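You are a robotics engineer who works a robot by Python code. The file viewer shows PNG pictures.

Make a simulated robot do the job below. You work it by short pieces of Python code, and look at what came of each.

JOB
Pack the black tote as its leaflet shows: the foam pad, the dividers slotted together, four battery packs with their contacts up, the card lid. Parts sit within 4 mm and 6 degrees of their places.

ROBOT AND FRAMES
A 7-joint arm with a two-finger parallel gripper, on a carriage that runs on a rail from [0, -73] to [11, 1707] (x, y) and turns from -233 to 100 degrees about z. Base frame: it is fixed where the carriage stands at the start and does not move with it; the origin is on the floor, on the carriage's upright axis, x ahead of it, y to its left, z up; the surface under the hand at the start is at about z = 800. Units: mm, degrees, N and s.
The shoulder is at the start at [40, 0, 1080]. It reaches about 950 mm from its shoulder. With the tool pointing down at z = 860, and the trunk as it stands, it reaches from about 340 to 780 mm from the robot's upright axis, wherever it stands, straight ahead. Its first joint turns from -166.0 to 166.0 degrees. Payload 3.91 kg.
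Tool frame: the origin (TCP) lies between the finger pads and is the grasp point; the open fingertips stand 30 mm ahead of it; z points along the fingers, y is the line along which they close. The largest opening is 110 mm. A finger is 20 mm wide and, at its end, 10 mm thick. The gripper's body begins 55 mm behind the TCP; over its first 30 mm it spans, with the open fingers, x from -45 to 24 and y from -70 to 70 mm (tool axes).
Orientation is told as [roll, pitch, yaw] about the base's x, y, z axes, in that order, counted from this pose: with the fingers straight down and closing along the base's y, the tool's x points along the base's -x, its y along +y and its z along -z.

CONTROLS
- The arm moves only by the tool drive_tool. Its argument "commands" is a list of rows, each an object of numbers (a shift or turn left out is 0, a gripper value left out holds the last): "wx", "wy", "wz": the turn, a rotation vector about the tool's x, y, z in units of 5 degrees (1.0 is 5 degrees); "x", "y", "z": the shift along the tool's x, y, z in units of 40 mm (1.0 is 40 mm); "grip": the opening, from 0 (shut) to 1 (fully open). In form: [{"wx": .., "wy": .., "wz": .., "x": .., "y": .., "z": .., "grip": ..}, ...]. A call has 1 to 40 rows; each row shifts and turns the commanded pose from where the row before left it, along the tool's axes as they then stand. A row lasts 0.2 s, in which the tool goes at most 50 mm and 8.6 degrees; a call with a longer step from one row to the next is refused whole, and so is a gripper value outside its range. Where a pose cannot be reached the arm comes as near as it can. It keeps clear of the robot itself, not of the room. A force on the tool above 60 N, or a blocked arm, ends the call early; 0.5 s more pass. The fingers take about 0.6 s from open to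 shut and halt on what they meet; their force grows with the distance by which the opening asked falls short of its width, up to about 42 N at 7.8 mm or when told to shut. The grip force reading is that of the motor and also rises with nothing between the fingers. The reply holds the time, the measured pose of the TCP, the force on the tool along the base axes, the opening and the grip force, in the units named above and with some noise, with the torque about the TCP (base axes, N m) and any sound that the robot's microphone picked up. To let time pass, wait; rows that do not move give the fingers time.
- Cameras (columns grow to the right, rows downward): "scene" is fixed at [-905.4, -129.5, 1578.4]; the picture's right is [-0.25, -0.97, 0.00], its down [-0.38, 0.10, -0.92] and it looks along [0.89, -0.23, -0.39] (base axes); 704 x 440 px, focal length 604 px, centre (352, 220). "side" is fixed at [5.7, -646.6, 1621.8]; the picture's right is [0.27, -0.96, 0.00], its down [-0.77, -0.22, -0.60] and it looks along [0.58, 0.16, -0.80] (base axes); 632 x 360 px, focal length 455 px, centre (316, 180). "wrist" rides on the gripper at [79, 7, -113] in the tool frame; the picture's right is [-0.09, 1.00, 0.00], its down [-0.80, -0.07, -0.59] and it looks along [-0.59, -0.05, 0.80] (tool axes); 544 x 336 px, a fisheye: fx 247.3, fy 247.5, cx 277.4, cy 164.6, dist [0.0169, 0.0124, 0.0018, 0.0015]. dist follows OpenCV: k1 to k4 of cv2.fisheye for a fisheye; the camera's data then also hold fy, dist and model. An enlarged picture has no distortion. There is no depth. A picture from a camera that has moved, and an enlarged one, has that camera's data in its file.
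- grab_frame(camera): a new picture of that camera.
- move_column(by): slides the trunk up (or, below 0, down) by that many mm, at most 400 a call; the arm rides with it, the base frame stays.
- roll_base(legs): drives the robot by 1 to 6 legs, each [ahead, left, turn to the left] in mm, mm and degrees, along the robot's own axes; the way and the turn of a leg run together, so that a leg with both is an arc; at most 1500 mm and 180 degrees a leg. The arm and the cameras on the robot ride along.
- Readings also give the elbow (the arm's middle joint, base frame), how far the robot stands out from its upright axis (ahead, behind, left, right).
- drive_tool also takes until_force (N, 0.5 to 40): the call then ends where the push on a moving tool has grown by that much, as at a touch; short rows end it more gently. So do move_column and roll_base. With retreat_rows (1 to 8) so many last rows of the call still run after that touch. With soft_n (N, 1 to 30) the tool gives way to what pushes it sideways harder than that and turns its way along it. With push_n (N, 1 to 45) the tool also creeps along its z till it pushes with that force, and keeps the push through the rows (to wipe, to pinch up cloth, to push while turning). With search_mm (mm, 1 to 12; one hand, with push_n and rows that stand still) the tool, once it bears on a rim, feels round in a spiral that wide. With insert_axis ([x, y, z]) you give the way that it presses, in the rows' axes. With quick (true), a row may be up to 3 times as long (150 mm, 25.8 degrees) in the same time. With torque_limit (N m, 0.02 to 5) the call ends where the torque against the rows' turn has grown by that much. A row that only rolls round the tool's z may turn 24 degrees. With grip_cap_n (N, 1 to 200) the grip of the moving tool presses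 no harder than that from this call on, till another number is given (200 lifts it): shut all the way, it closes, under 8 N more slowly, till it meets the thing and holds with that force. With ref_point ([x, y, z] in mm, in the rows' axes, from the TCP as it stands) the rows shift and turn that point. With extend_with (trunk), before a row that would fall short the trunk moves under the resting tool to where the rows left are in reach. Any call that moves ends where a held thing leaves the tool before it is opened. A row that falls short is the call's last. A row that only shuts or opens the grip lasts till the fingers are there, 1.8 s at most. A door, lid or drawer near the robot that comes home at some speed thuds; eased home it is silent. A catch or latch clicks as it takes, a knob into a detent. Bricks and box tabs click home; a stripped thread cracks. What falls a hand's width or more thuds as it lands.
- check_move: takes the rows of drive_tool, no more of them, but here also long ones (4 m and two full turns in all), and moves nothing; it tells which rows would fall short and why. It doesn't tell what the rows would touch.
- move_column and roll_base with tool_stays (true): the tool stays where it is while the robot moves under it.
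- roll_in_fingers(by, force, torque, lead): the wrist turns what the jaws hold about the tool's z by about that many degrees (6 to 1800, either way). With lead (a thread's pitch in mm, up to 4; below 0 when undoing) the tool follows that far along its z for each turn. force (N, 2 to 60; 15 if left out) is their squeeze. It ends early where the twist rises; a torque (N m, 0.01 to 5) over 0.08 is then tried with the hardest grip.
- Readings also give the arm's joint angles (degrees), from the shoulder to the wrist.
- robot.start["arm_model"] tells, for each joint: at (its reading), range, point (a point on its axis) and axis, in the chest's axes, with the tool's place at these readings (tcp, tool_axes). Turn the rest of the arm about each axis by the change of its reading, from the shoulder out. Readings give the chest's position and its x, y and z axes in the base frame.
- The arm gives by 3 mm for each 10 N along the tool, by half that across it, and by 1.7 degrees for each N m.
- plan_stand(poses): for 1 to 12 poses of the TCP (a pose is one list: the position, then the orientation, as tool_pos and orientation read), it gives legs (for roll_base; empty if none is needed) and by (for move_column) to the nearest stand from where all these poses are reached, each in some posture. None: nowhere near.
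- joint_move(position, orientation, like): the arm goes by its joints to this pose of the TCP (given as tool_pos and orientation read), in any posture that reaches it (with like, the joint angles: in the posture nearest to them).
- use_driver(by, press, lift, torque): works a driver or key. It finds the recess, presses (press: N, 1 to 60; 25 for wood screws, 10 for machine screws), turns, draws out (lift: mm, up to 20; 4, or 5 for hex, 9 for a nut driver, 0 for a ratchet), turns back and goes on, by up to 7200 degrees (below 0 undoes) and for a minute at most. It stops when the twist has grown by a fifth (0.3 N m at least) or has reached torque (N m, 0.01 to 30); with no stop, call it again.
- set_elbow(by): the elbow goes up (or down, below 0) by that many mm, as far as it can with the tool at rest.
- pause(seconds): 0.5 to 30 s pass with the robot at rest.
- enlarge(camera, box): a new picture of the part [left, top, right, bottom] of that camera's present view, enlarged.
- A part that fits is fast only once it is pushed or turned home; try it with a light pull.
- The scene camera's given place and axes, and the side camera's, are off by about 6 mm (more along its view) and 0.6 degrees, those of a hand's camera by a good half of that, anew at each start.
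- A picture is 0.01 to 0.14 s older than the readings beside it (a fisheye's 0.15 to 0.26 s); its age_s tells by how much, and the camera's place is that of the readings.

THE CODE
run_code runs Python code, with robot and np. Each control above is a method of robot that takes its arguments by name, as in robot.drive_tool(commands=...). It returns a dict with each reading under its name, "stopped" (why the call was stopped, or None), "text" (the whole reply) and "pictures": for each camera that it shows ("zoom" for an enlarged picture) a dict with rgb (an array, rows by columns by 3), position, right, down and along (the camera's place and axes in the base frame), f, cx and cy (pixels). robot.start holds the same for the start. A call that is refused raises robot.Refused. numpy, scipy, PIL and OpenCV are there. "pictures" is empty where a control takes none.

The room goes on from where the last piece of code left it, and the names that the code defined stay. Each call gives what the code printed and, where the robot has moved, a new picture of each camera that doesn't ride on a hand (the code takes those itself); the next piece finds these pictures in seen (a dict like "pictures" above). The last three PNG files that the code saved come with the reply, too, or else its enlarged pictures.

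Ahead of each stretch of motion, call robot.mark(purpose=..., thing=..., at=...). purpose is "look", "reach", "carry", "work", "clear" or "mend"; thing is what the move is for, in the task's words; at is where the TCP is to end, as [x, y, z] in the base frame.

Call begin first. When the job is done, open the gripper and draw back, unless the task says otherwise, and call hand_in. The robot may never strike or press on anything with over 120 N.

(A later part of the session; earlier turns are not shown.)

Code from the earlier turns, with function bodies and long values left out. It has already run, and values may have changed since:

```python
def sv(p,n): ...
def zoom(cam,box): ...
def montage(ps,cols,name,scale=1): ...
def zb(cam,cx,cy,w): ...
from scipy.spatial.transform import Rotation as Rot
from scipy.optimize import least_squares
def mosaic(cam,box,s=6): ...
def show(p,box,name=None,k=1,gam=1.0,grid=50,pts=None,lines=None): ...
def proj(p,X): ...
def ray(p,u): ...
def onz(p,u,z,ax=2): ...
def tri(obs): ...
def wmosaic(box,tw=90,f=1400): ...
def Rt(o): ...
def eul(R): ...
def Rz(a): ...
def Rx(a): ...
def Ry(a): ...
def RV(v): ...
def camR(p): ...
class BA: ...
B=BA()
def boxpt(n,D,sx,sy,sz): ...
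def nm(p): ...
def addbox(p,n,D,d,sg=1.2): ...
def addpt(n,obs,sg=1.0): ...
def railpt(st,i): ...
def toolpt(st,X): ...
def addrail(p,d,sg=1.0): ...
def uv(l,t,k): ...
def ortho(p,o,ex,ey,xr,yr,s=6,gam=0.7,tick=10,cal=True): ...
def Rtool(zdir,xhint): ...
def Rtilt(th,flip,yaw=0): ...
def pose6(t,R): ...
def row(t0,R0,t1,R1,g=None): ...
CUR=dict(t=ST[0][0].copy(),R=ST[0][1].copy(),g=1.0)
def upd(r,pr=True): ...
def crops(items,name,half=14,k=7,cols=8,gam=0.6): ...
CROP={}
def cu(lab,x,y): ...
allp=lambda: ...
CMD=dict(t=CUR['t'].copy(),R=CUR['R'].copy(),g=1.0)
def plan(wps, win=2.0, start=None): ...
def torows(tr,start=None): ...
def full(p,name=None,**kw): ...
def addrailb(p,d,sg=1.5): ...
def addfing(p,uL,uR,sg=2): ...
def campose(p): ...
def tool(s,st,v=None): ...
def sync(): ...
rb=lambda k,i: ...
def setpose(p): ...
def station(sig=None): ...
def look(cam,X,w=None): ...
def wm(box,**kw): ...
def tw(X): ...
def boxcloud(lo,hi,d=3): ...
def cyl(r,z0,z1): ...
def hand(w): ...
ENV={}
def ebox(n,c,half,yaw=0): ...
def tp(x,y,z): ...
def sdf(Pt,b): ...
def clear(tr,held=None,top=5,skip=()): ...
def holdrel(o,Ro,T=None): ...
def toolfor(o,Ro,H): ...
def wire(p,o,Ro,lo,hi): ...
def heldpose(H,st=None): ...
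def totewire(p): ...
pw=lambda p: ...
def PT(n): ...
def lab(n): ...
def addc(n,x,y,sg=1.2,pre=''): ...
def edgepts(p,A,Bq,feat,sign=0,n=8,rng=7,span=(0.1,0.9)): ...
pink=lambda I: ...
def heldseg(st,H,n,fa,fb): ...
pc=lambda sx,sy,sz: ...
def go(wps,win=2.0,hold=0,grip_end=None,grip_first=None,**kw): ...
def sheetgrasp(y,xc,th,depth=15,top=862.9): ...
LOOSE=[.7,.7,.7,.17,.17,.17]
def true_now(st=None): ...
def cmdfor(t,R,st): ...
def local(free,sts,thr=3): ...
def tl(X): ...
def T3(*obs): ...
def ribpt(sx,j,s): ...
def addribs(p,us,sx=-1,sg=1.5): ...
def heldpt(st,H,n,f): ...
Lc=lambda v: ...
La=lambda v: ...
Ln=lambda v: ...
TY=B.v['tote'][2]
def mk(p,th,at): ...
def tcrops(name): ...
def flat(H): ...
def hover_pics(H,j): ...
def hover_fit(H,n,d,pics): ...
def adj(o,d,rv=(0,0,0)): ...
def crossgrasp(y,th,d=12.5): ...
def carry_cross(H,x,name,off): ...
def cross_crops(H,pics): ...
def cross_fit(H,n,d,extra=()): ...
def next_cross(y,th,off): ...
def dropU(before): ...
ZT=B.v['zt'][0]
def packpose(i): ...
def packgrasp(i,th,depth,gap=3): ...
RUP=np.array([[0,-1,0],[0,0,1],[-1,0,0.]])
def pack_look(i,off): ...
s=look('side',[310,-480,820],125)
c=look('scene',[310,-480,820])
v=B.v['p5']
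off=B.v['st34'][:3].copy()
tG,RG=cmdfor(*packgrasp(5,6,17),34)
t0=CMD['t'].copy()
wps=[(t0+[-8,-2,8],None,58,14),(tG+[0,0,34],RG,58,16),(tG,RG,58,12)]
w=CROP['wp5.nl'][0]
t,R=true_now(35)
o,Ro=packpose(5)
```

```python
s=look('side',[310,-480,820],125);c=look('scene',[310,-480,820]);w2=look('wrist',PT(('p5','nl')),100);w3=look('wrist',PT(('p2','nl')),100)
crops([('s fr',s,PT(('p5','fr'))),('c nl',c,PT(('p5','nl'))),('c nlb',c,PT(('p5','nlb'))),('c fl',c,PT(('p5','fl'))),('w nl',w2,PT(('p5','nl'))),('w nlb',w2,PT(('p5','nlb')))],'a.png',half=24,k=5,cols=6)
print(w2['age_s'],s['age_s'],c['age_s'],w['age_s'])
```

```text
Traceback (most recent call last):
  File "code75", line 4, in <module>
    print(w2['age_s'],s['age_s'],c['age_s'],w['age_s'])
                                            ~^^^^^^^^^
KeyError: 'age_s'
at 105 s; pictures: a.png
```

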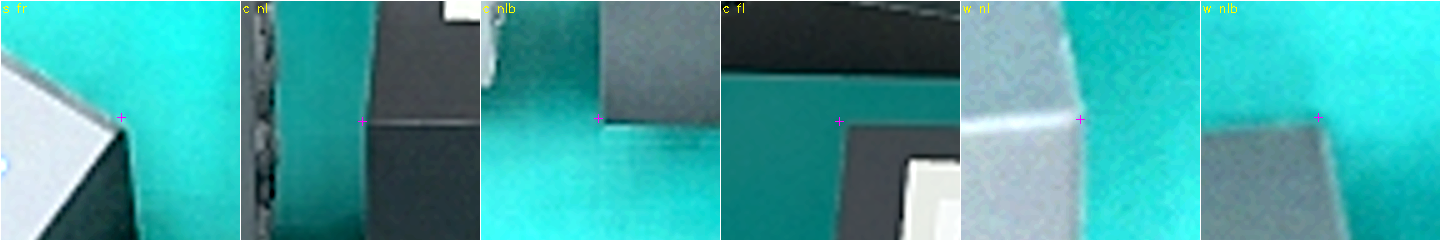

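```python
o,Ro=packpose(5);o=o-Ro[:,0]*0.7
B.v['st35']=np.array([0.4,0.3,0.0,0.15,-0.3,0.1])
r=go([(CMD['t']+Ro@[-1,-1.2,-1],None,50,3)],win=1,grip_end=0)
assert 40<r['gripper_width']<47
def flatp(H):
    o=H[0].copy();o[1]=0;x=H[1][:,0].copy();x[1]=0;x/=np.linalg.norm(x);y=np.array([0,1.,0]);return o,np.c_[x,y,np.cross(x,y)]
HB1=flatp(holdrel(o,Ro,true_now(35)));print(HB1[0])
def carry_pack(H,x,y,name,off,lift=60,fwd=0):
    tE,RE=toolfor(tp(x,y,805.7),Rz(TY-0.4)@RUP,H);tE=tE-off
    mk('carry','battery pack',tE)
    t0=CMD['t'].copy();ENV.pop(name,None)
    wps=[(t0+[fwd,0,lift],None,None,18),(tE+[0,0,100],RE,None,35,7.5),(tE+[0,0,65],RE,None,14)]
    lc=boxcloud([-80,-22.5,-11.1],[0,22.5,11.1])@H[1].T+H[0];tr=plan(wps);cl=clear(tr[2:],(lc,45));txt=robot.check_move(commands=torows(tr+[(tE,RE,0)]))['text'];print(cl,txt)
    assert cl[0][1]>3 and 'every' in txt
    r=go(wps,hold=2);k=station([2,2,2,.35,.35,.35]);print(k);B.v['st%d'%k][:3]=off
    s=look('side',tp(x/2,0,885),135);c=look('scene',tp(0,0,890));w=wm([130,0,420,198],f=1100)
    bw=lambda p:wire(p,*heldpose(H),[-80.1,-22.5,-11.1],[0,22.5,11.1])
    montage([full(p,k=2) for p in(s,c)],1,'c.png');full(w,'b.png',k=.7);return s,c,w
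pics=carry_pack(HB1,26.2,-15.6,'p1',np.array([1,0.5,-0.5]),lift=75,fwd=6)
```

```text
t 106.4 pos [281.0, -458.5, 832.8] ori [-0.1, -6.0, -17.6] F [0.3, -0.4, -0.8] M [-0.03, -0.02, 0.03] w 44.3 gf 42.0 q [13.5, 37.0, -2.3, 122.3, 18.1, 16.9, -56.0] stop None {"joints allow a turn about the tool's z of": [270.0, -190.0]}
  rows 3 at [ 282.17 -457.7   832.59] meas-cmd [-0.85 -0.74 -0.45  0.13  0.03 -0.05]
[-72.64   0.    31.5 ]
[(('held', 'TL3'), 7.6), (('held', 'TW1'), 7.7), (('held', 'TW2'), 8.1), (('held', 'TL1'), 8.1), (('held', 'TL2'), 8.2)] every row is in reach
t 112.1 pos [564.7, -479.8, 947.3] ori [-1.6, 83.4, 87.7] F [0.3, 0.6, -1.3] M [0.04, 0.0, -0.02] w 44.3 gf 42.1 q [-54.1, 69.8, -47.3, 90.0, -67.7, 43.2, -35.6] stop None {'mean force': [0.36, -0.18, -1.3], "joints allow a turn about the tool's z of": [280.0, -140.0]}
  rows 28 at [ 564.98 -479.71  947.16] meas-cmd [-0.69 -1.34  0.3   0.31 -0.16 -0.18]
36
at 112 s; pictures: scene, side, c.png, b.png
```

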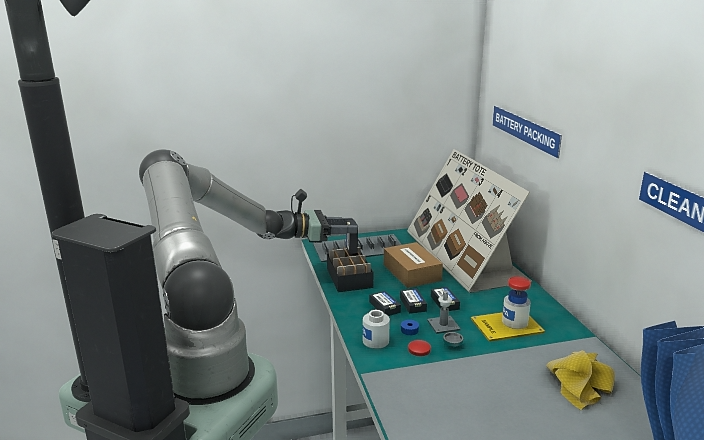

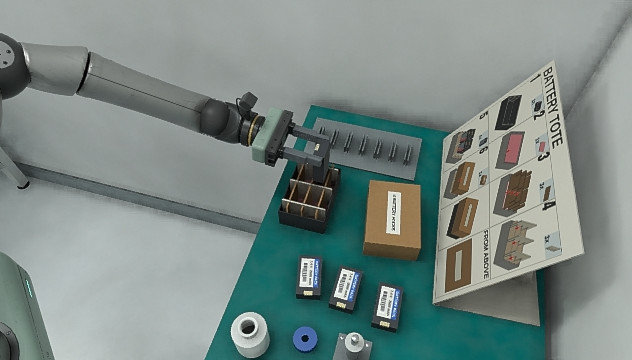

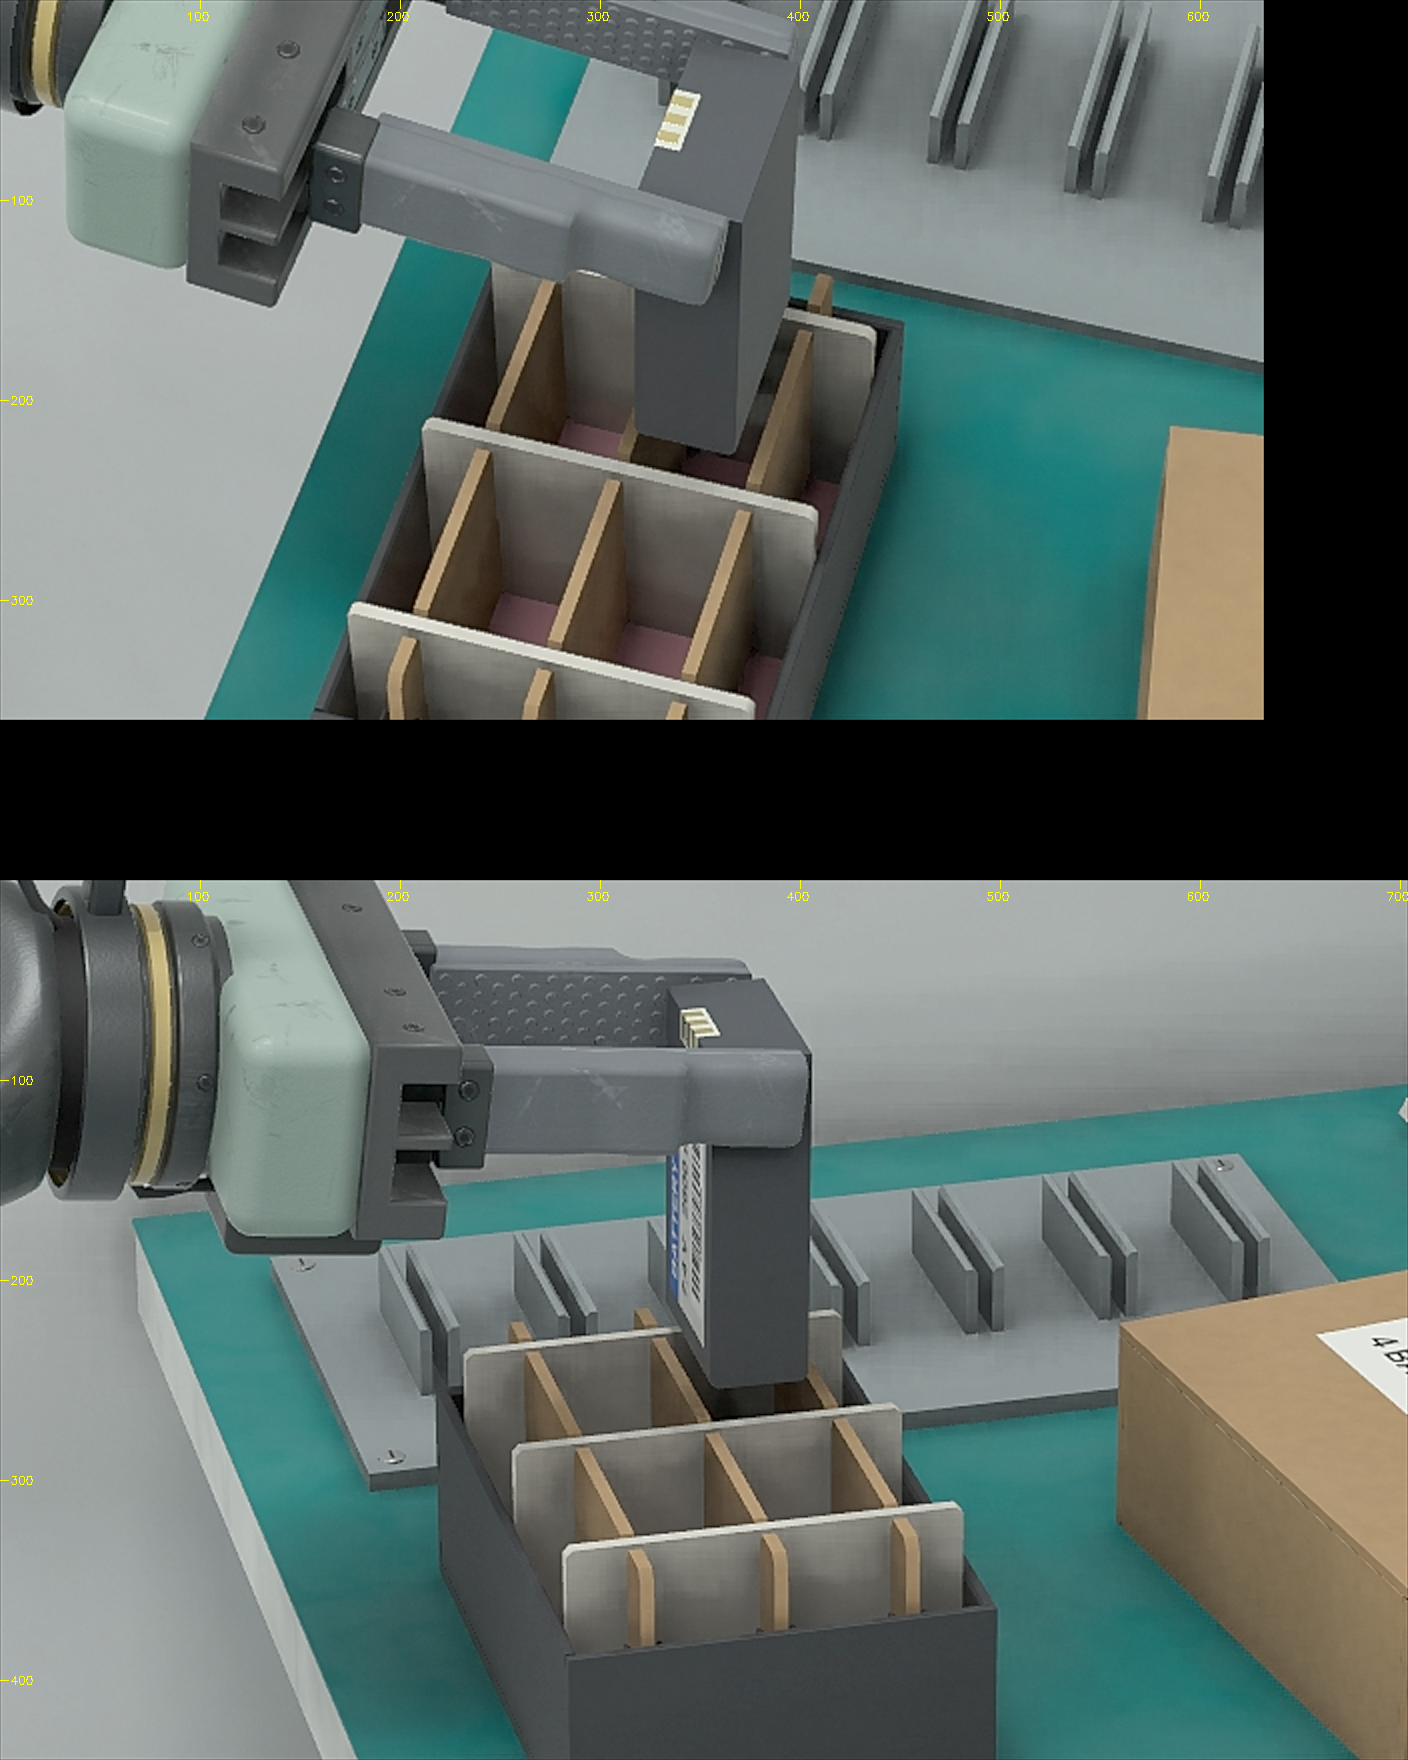

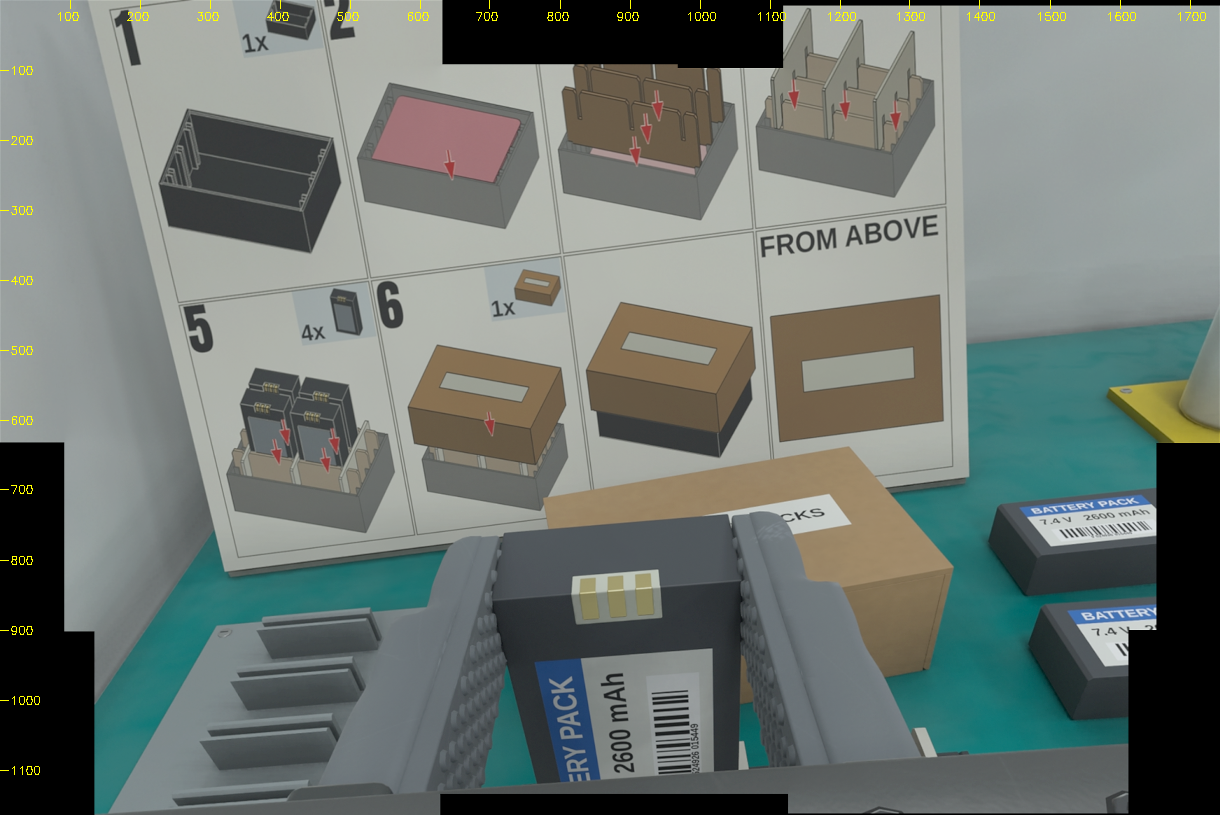

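```python
PK={'tfl':[-80.1,-22.5,11.05],'tfr':[-80.1,-22.5,-11.05],'tnr':[-80.1,22.5,-11.05],'tnl':[-80.1,22.5,11.05],'bl':[0,21.5,10],'br':[0,21.5,-10]}
def pack_crops(H,pics,withU=False):
    s,c,w=pics;o,Ro=heldpose(H);k=CUR['st']
    it=[(q+n,p,o+Ro@PK[n]) for q,p in(('s',s),('c',c)) for n in PK]+[('w'+n,w,o+Ro@PK[n]) for n in list(PK)[:4]]+[('Sr3',s,railpt(k,3)(B.v)),('Cr3',c,railpt(k,3)(B.v))]
    if withU: it+=[(q+n,p,PT(n)) for q,p in(('s',s),('c',c)) for n in('U1b','U2b','U3b')]
    crops(it,'a.png',half=15,k=8,cols=6)
pack_crops(HB1,pics,True)
```

```text
at 112 s; pictures: a.png
```

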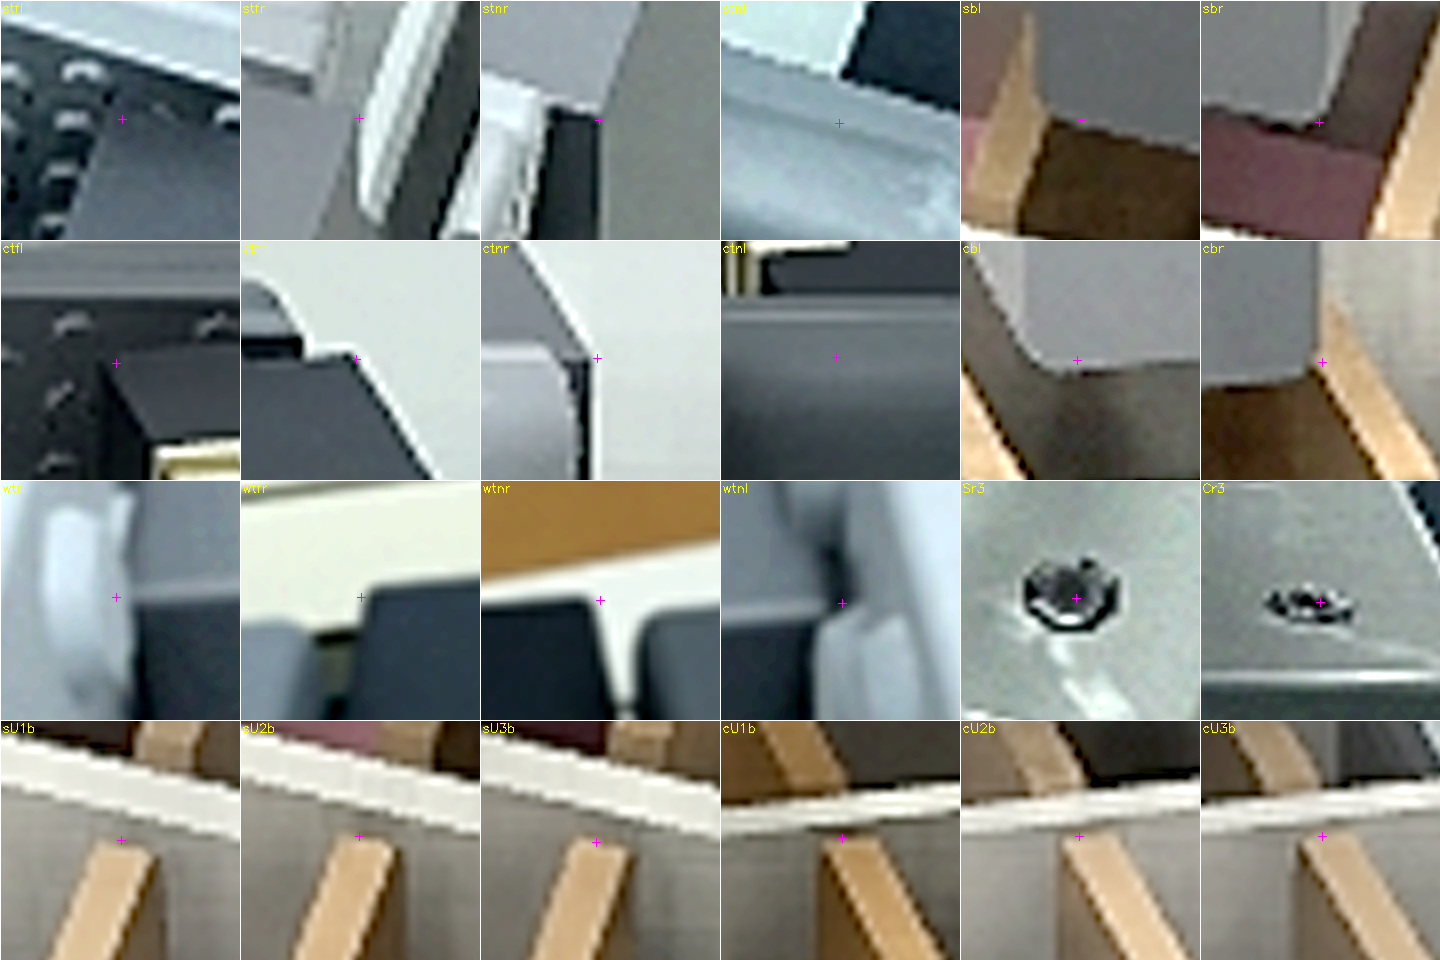

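```python
t1,R1=adj(tp(26,-15.3,950),[0,-0.3,-3],(-0.8,0,0))
r=go([(t1,R1,None,3),(t1+[0,0,-57],None,None,5),(t1+[0,0,-62.2],None,None,2.5)],win=1.5,hold=2,until_force=6)
if r['stopped']: CMD.update(t=np.array([t1[0],t1[1],CUR['t'][2]]),R=R1)
k=station(LOOSE)
montage([full(p) for p in(look('side',tp(0,0,860),130),look('scene',tp(0,30,860)))],2,'a.png')
```

```text
t 113.6 pos [565.1, -480.1, 940.0] ori [0.1, 84.2, 89.4] F [0.6, 0.1, 0.8] M [0.03, -0.03, -0.01] w 44.3 gf 42.5 q [-54.1, 71.2, -47.3, 89.4, -67.8, 43.9, -34.8] stop stopped in row 5: the force on the tool changed by as much as was asked; the commanded pose now lies on the row's line, as far along as the tool got {"joints allow a turn about the tool's z of": [280.0, -140.0], 'stopped in row 5': "the force on the tool changed by as much as was asked; the commanded pose now lies on the row's line, as far along as the tool got"}
  rows 18 at [ 564.95 -479.57  939.6 ] meas-cmd [-0.72 -0.85 58.26  0.22 -0.01 -0.25]
time_s: 113.6
tool_pos: [565.1, -480.1, 940.0]
orientation: [0.1, 84.2, 89.4]
wrist_force: [0.6, 0.1, 0.8]
moment: [0.03, -0.03, -0.01]
gripper_width: 44.3
grasp_force: 42.5
joint angles: [-54.1, 71.2, -47.3, 89.4, -67.8, 43.9, -34.8]
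elbow: [392.4, -43.2, 1180.3]
joints allow a turn about the tool's z of: [280.0, -140.0]
trunk travel left (down, up): [-525.0, 65.0]
robot x, y, heading: [-1.6, -72.3, -41.3]
stands out: [738.0, 1390.0, 1583.0, 236.0]
chest position: [-1.0, -72.0, 1081.2]
chest axes: [[0.7525, -0.6586, 0.0001], [0.6586, 0.7525, 0.0], [-0.0001, 0.0001, 1.0]]
stopped in row 5: the force on the tool changed by as much as was asked; the commanded pose now lies on the row's line, as far along as the tool got
at 114 s; pictures: scene, side, a.png
```

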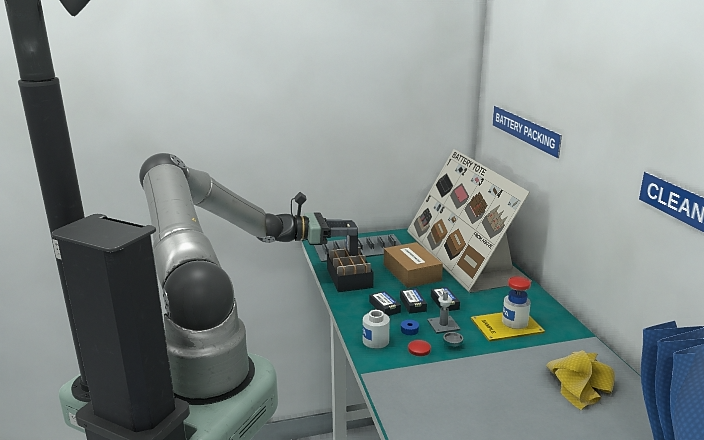

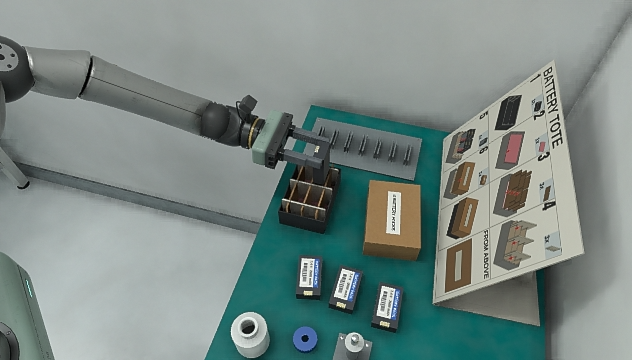

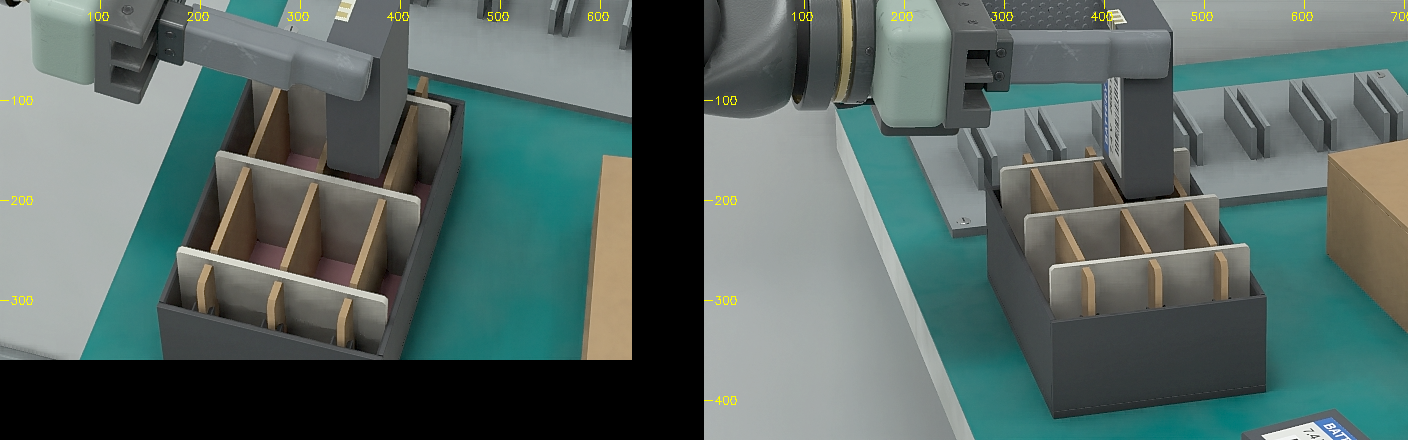

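```python
B.v['st37'][:3]=[1,0.8,-0.5]
s=look('side',tp(20,-15,890),70);c=look('scene',tp(20,-15,900),80)
montage([full(p,k=2.2,gam=.6,grid=50) for p in(s,c)],1,'a.png')
bw=lambda p,H:wire(p,*heldpose(H),[-80.1,-22.5,-11.1],[0,22.5,11.1])
montage([full(p,k=2.2,gam=.6,grid=50,lines=bw(p,HB1)+wire(p,tp(26.2,-15.6,863.7),Rz(TY-.4),[-24.6,-13.5,0],[24.6,13.5,0.01])) for p in(s,c)],1,'b.png')
```

```text
at 114 s; pictures: a.png, b.png
```

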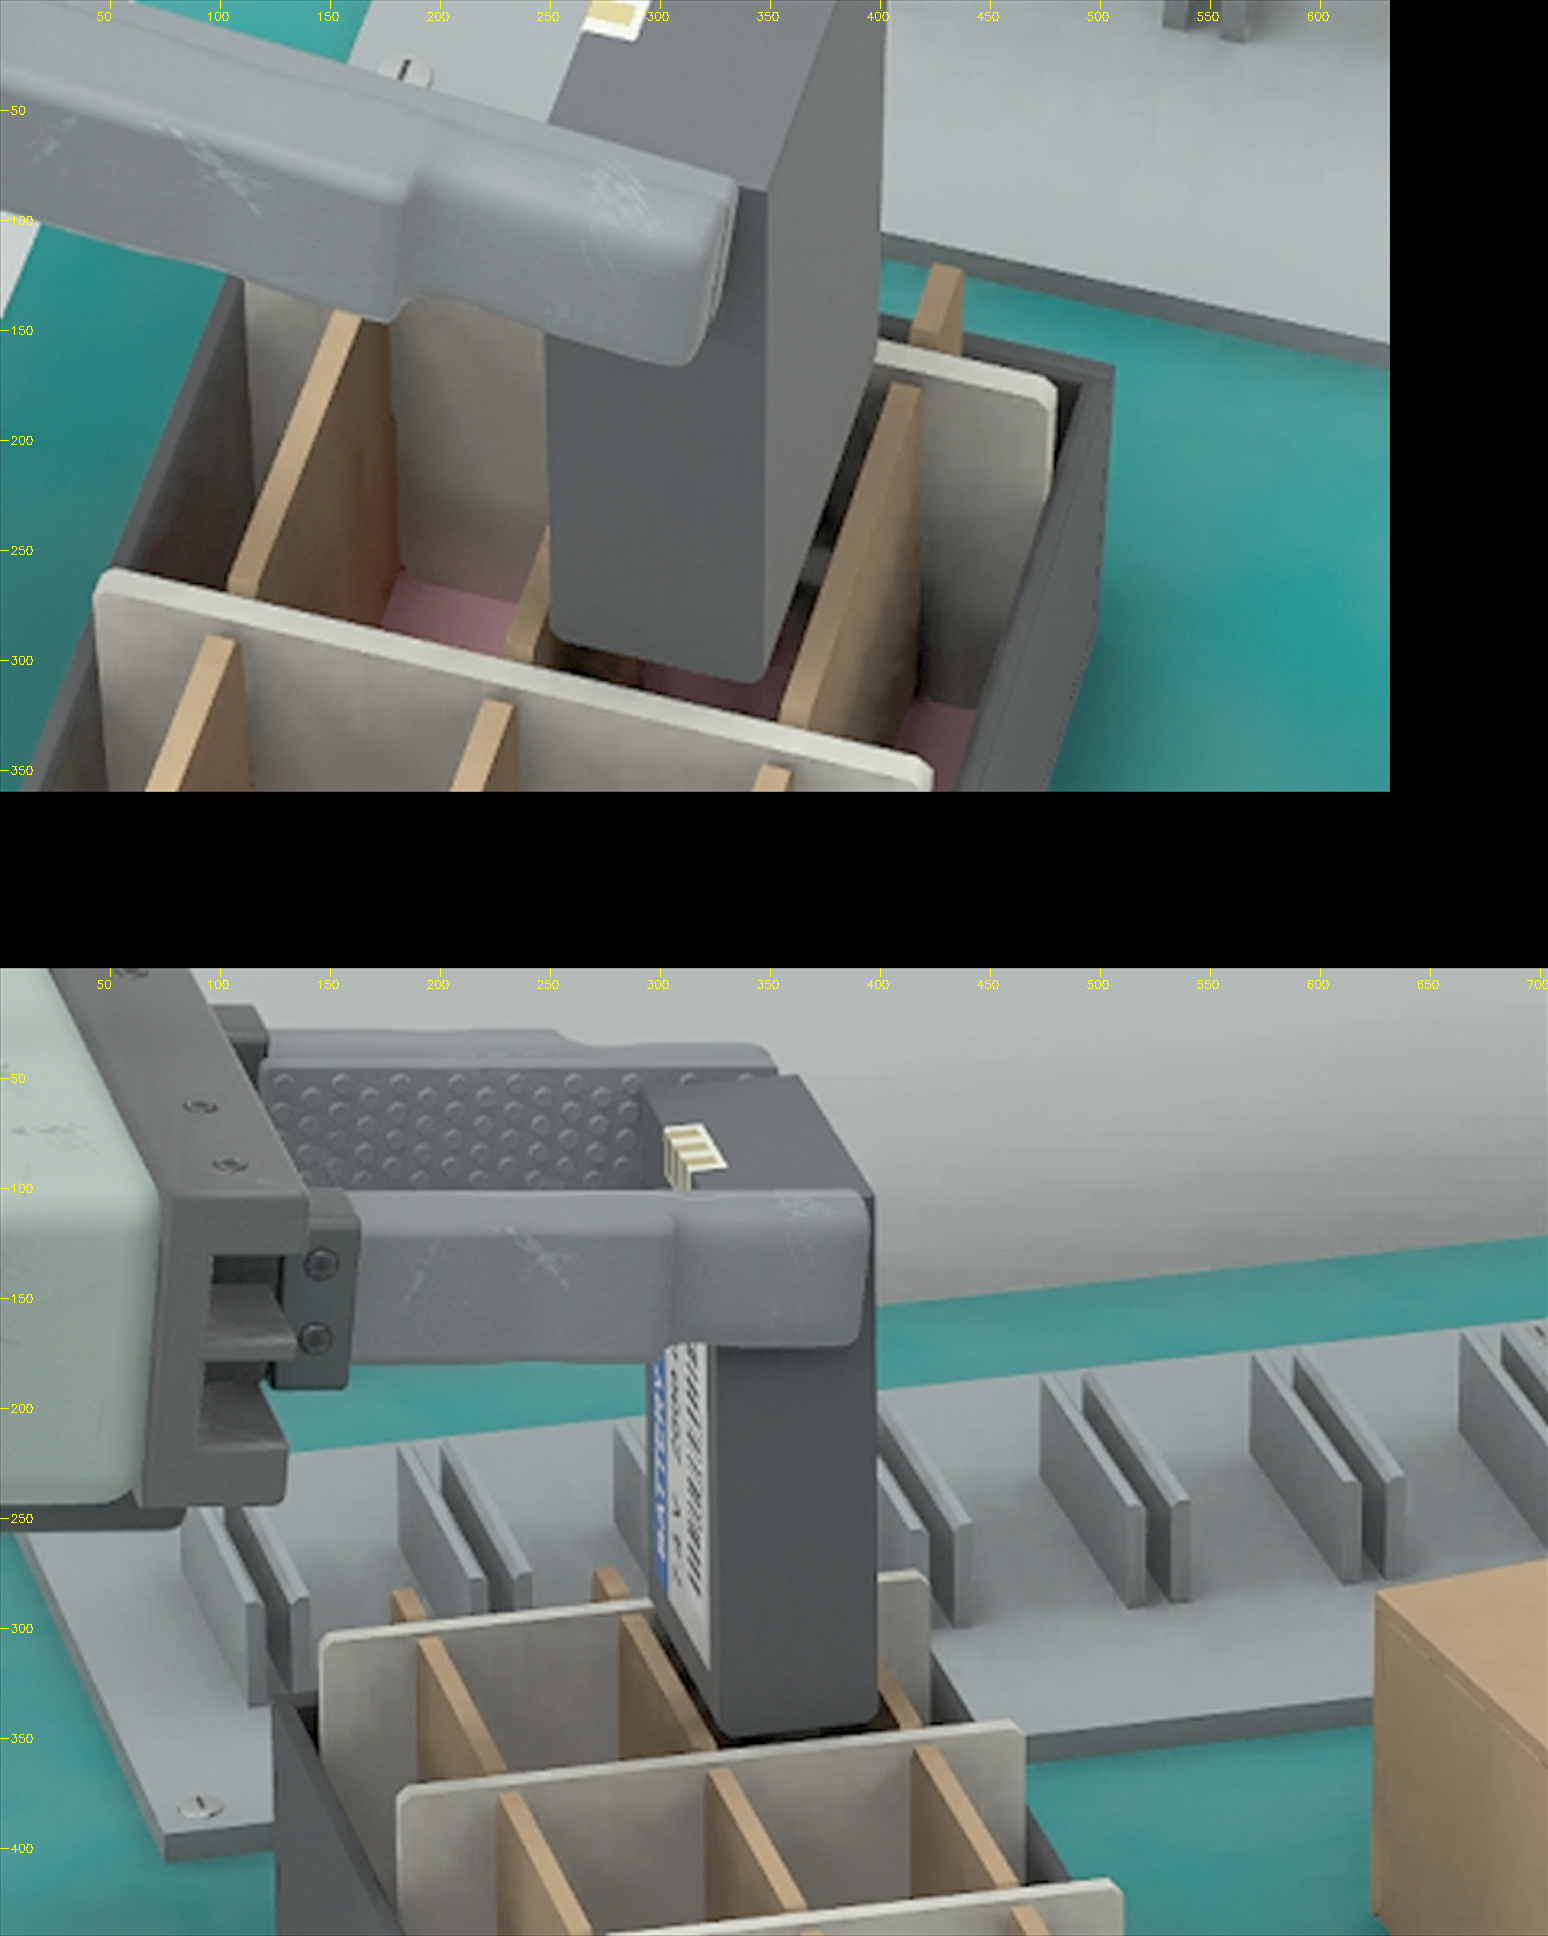

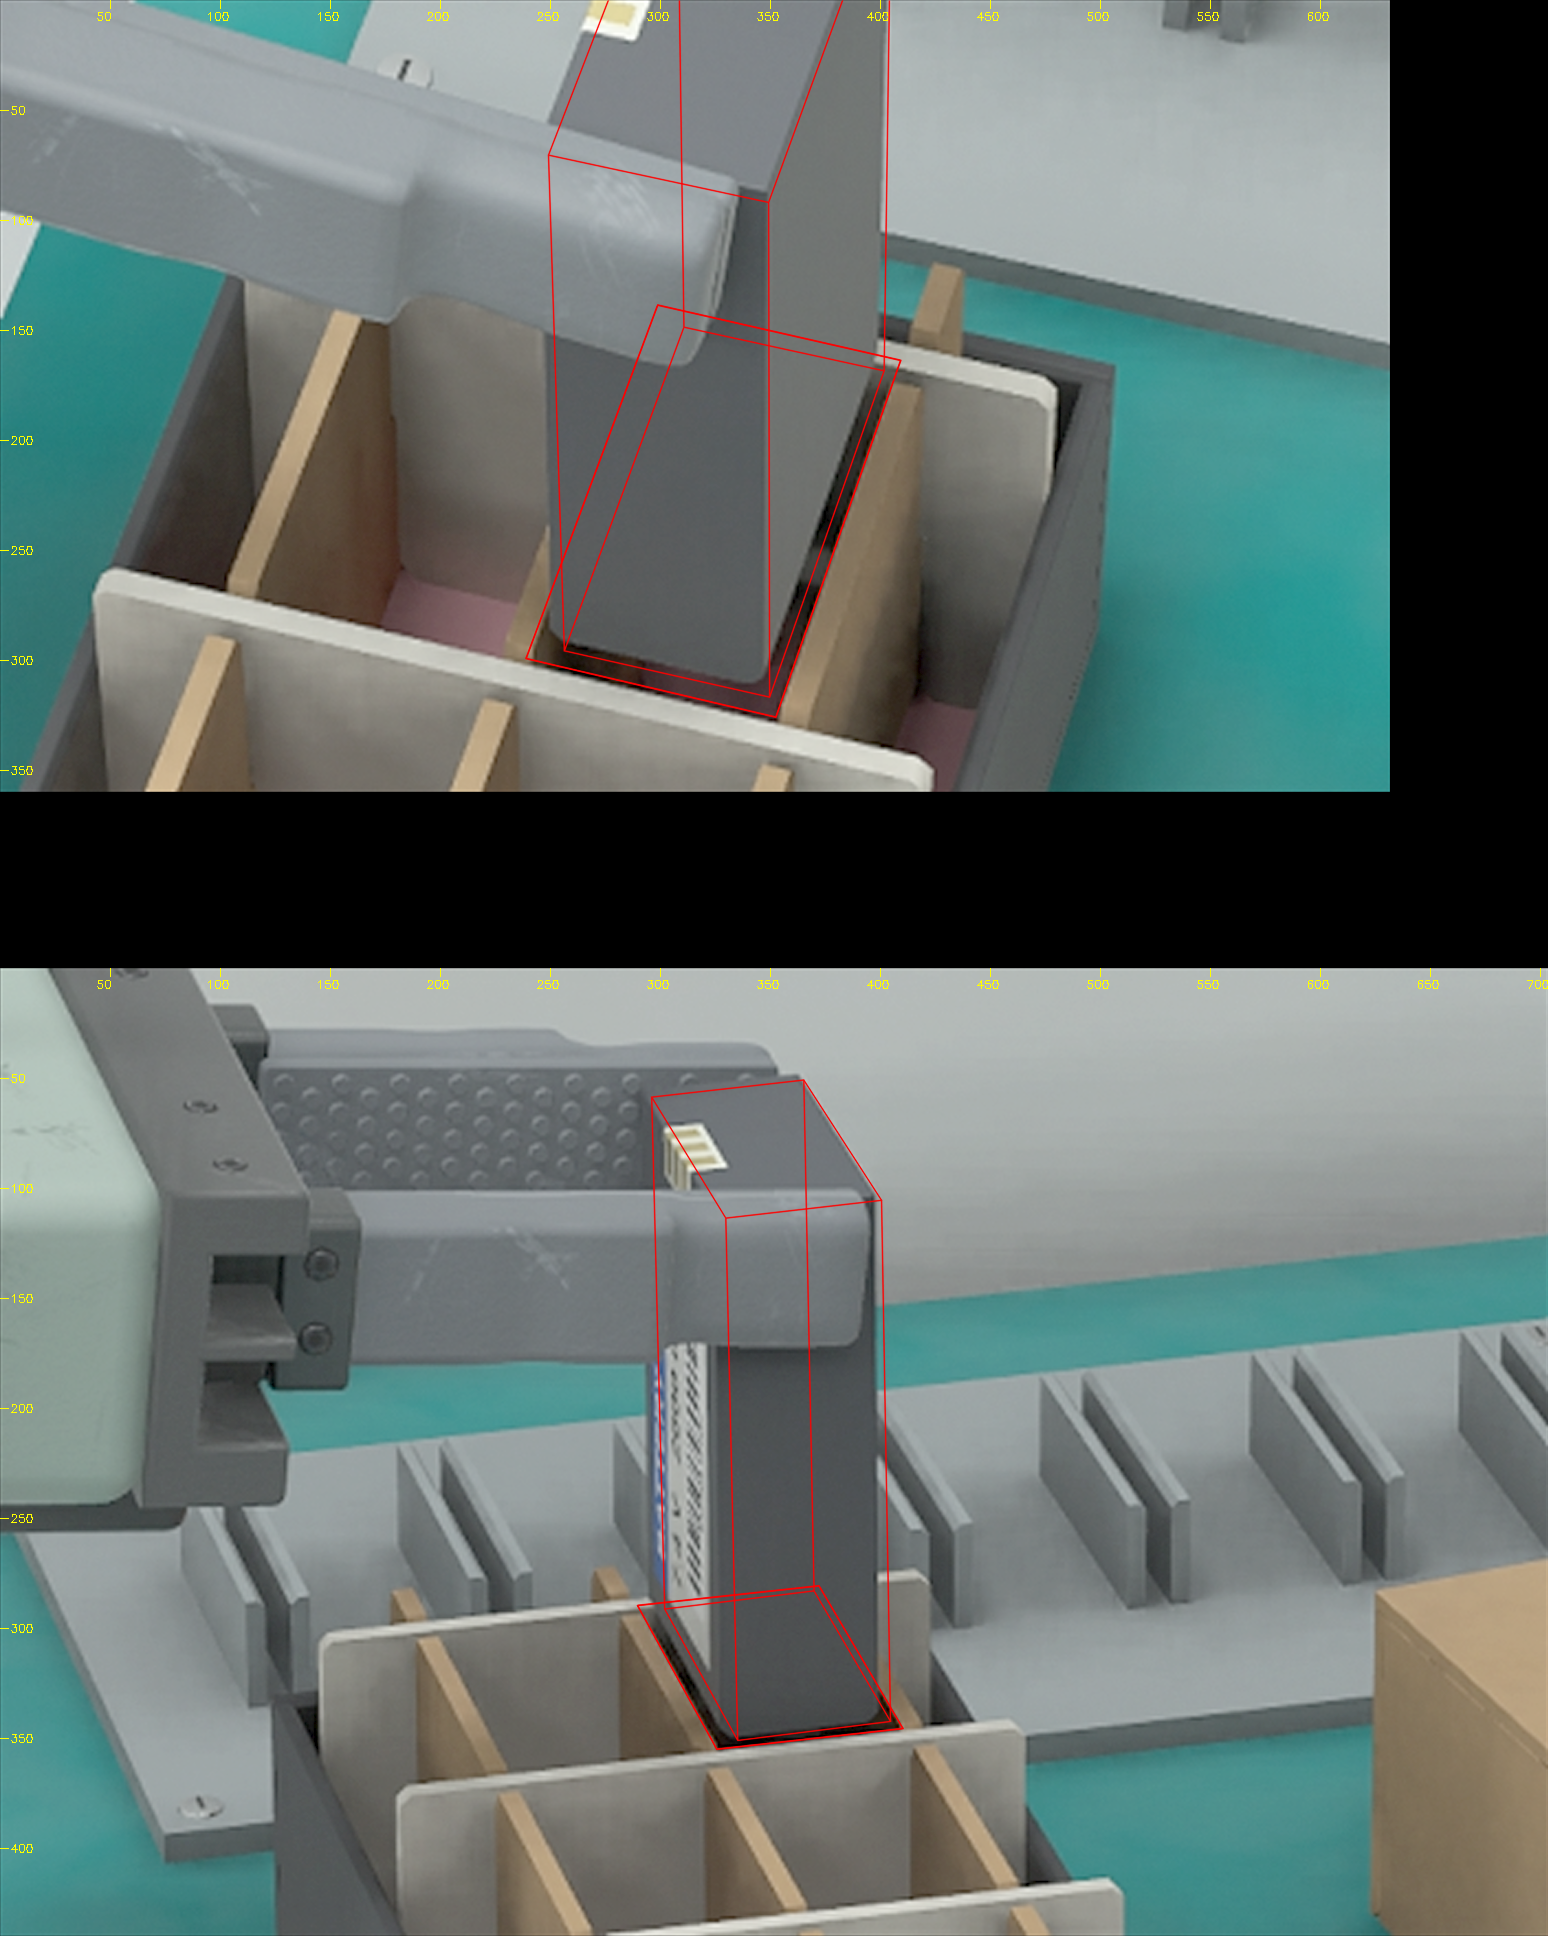

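```python
def fitbox(o0,R0,obs,sig=(3,3,3,1.5,1.5,1.5)):
    cams={id(p):B.cam(p) for p,_,_ in obs}
    def res(x):
        o=o0+x[:3];R=RV(x[3:])@R0;out=[]
        for p,X,u in obs:
            U=proj(cams[id(p)],np.atleast_2d(X)@R.T+o)
            if len(U)==2: d=U[1]-U[0];n=np.array([-d[1],d[0]])/np.linalg.norm(d);out.append((np.atleast_2d(u)-U[0])@n)
            else: out.append(U[0]-u)
        return np.r_[np.concatenate(out),x/np.array(sig)]
    r=least_squares(res,np.zeros(6),loss='soft_l1');print('res',r.fun[:-6],'sd',np.sqrt(np.diag(np.linalg.inv(r.jac.T@r.jac))))
    return o0+r.x[:3],RV(r.x[3:])@R0
a=uv(0,0,2.2);b=lambda x,y:(x/2.2,(y-968)/2.2)
VE=lambda sy,sz:[[0,22.5*sy,11.05*sz],[-80,22.5*sy,11.05*sz]];BE=[[0,22.5,9],[0,22.5,-9]]
o,Ro=fitbox(*heldpose(HB1),[(s,BE,[a(565,641),a(745,682)]),(s,VE(1,-1),[a(768,200),a(764,660)]),(s,VE(1,1),[a(545,340),a(550,620)]),(s,VE(-1,-1),[a(885,20),a(877,340)]),(s,PK['tnr'],a(768,191)),
 (c,PK['tfr'],b(798,1075)),(c,PK['tnr'],b(874,1197)),(c,VE(1,-1),[b(877,1400),b(879,1700)]),(c,VE(1,1),[b(718,1400),b(721,1700)]),(c,VE(-1,1),[b(645,1400),b(648,1580)]),(c,BE,[b(735,1736),b(865,1722)])])
def prep(o,Ro): print('bottom',tl(o),'top',tl(o-80*Ro[:,0]),'rot',Rot.from_matrix(Ro@(Rz(TY-.4)@RUP).T).as_rotvec(degrees=True))
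prep(o,Ro)
```

```text
res [ 0.67  0.08  0.45  3.05 -2.34 -1.2   0.37  2.03 -0.35 -0.26 -0.24  1.61  0.32  0.35  0.79  1.3  -1.47 -1.24 -1.98 -1.51  0.14  0.27] sd [0.32 0.26 0.28 0.22 0.23 0.28]
bottom [ 27.54 -15.06 863.72] top [ 27.78 -15.09 943.72] rot [ 0.02  0.17 -0.05]
at 114 s; pictures: none, as the robot has not moved
```

```python
t1=CMD['t']+[-1.8,-0.5,1.0];R1=CMD['R']
r=go([(t1,R1,None,1.2),(t1+[0,0,-54],None,None,5),(t1+[0,0,-59],None,None,2.5)],win=1.5,hold=2,until_force=6)
if r['stopped']: CMD.update(t=np.array([t1[0],t1[1],CUR['t'][2]]),R=R1)
k=station(LOOSE)
montage([full(p) for p in(look('side',tp(0,0,860),130),look('scene',tp(0,30,860)))],2,'a.png')
```

```text
t 115.1 pos [562.7, -480.3, 940.7] ori [-3.1, 84.2, 86.3] F [0.2, -0.8, -1.0] M [0.01, -0.03, 0.0] w 44.3 gf 41.9 q [-54.1, 71.3, -47.5, 89.8, -68.1, 43.6, -34.0] stop stopped in row 5: the force on the tool changed by as much as was asked; the commanded pose now lies on the row's line, as far along as the tool got {"joints allow a turn about the tool's z of": [280.0, -140.0], 'stopped in row 5': "the force on the tool changed by as much as was asked; the commanded pose now lies on the row's line, as far along as the tool got"}
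  rows 18 at [ 562.92 -480.12  939.53] meas-cmd [-0.96 -0.9  57.92  0.22 -0.34 -0.12]
time_s: 115.1
tool_pos: [562.7, -480.3, 940.7]
orientation: [-3.1, 84.2, 86.3]
wrist_force: [0.2, -0.8, -1.0]
moment: [0.01, -0.03, 0.0]
gripper_width: 44.3
grasp_force: 41.9
joint angles: [-54.1, 71.3, -47.5, 89.8, -68.1, 43.6, -34.0]
elbow: [391.7, -40.3, 1176.6]
joints allow a turn about the tool's z of: [280.0, -140.0]
trunk travel left (down, up): [-525.0, 65.0]
robot x, y, heading: [-1.6, -72.3, -41.3]
stands out: [738.0, 1390.0, 1583.0, 236.0]
chest position: [-1.0, -72.1, 1081.2]
chest axes: [[0.7525, -0.6586, 0.0], [0.6586, 0.7525, 0.0], [0.0, 0.0, 1.0]]
stopped in row 5: the force on the tool changed by as much as was asked; the commanded pose now lies on the row's line, as far along as the tool got
at 115 s; pictures: scene, side, a.png
```

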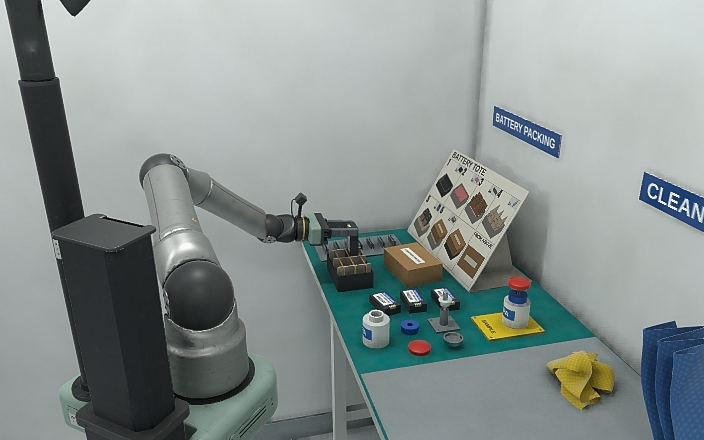

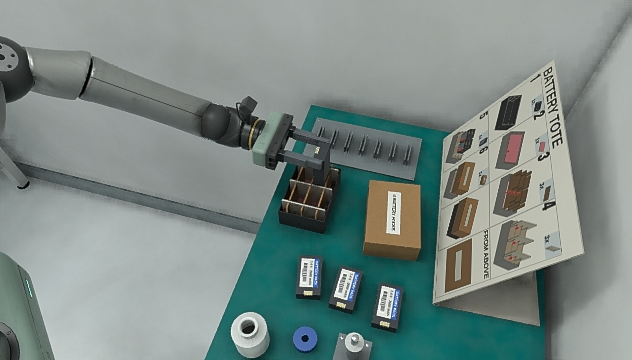

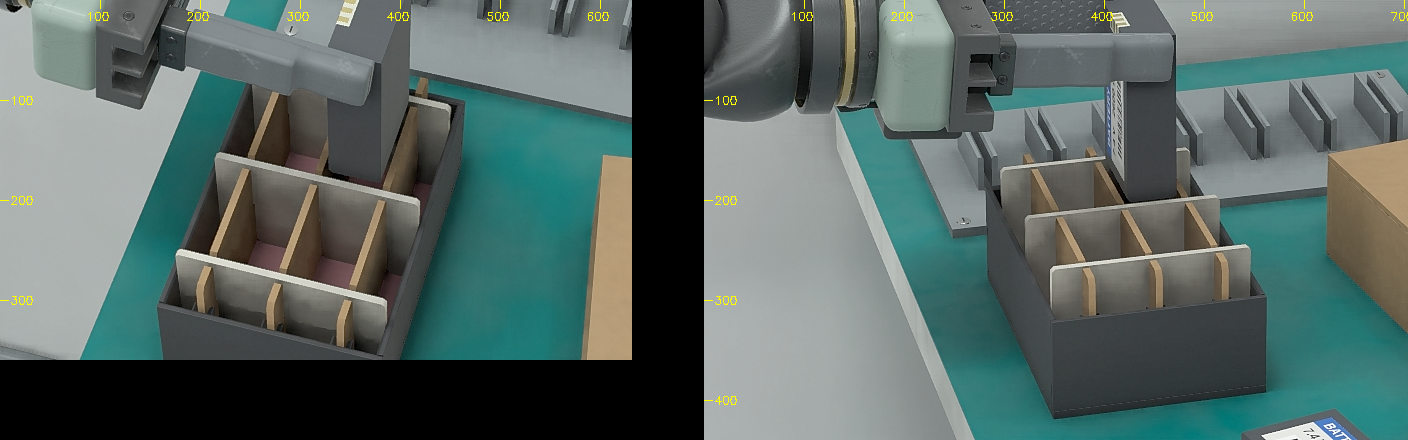

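```python
s0,c0=s,c
s=look('side',tp(20,-15,890),70);c=look('scene',tp(20,-15,900),80)
montage([full(p,k=2.2,gam=.6,grid=50) for p in(s,c)],1,'a.png')
montage([show(p,[330,110,490,230],k=5,gam=.5,grid=20) for p in(s0,s)]+[show(p,[270,265,430,385],k=5,gam=.5,grid=20) for p in(c0,c)],2,'b.png')
```

```text
at 115 s; pictures: a.png, b.png
```

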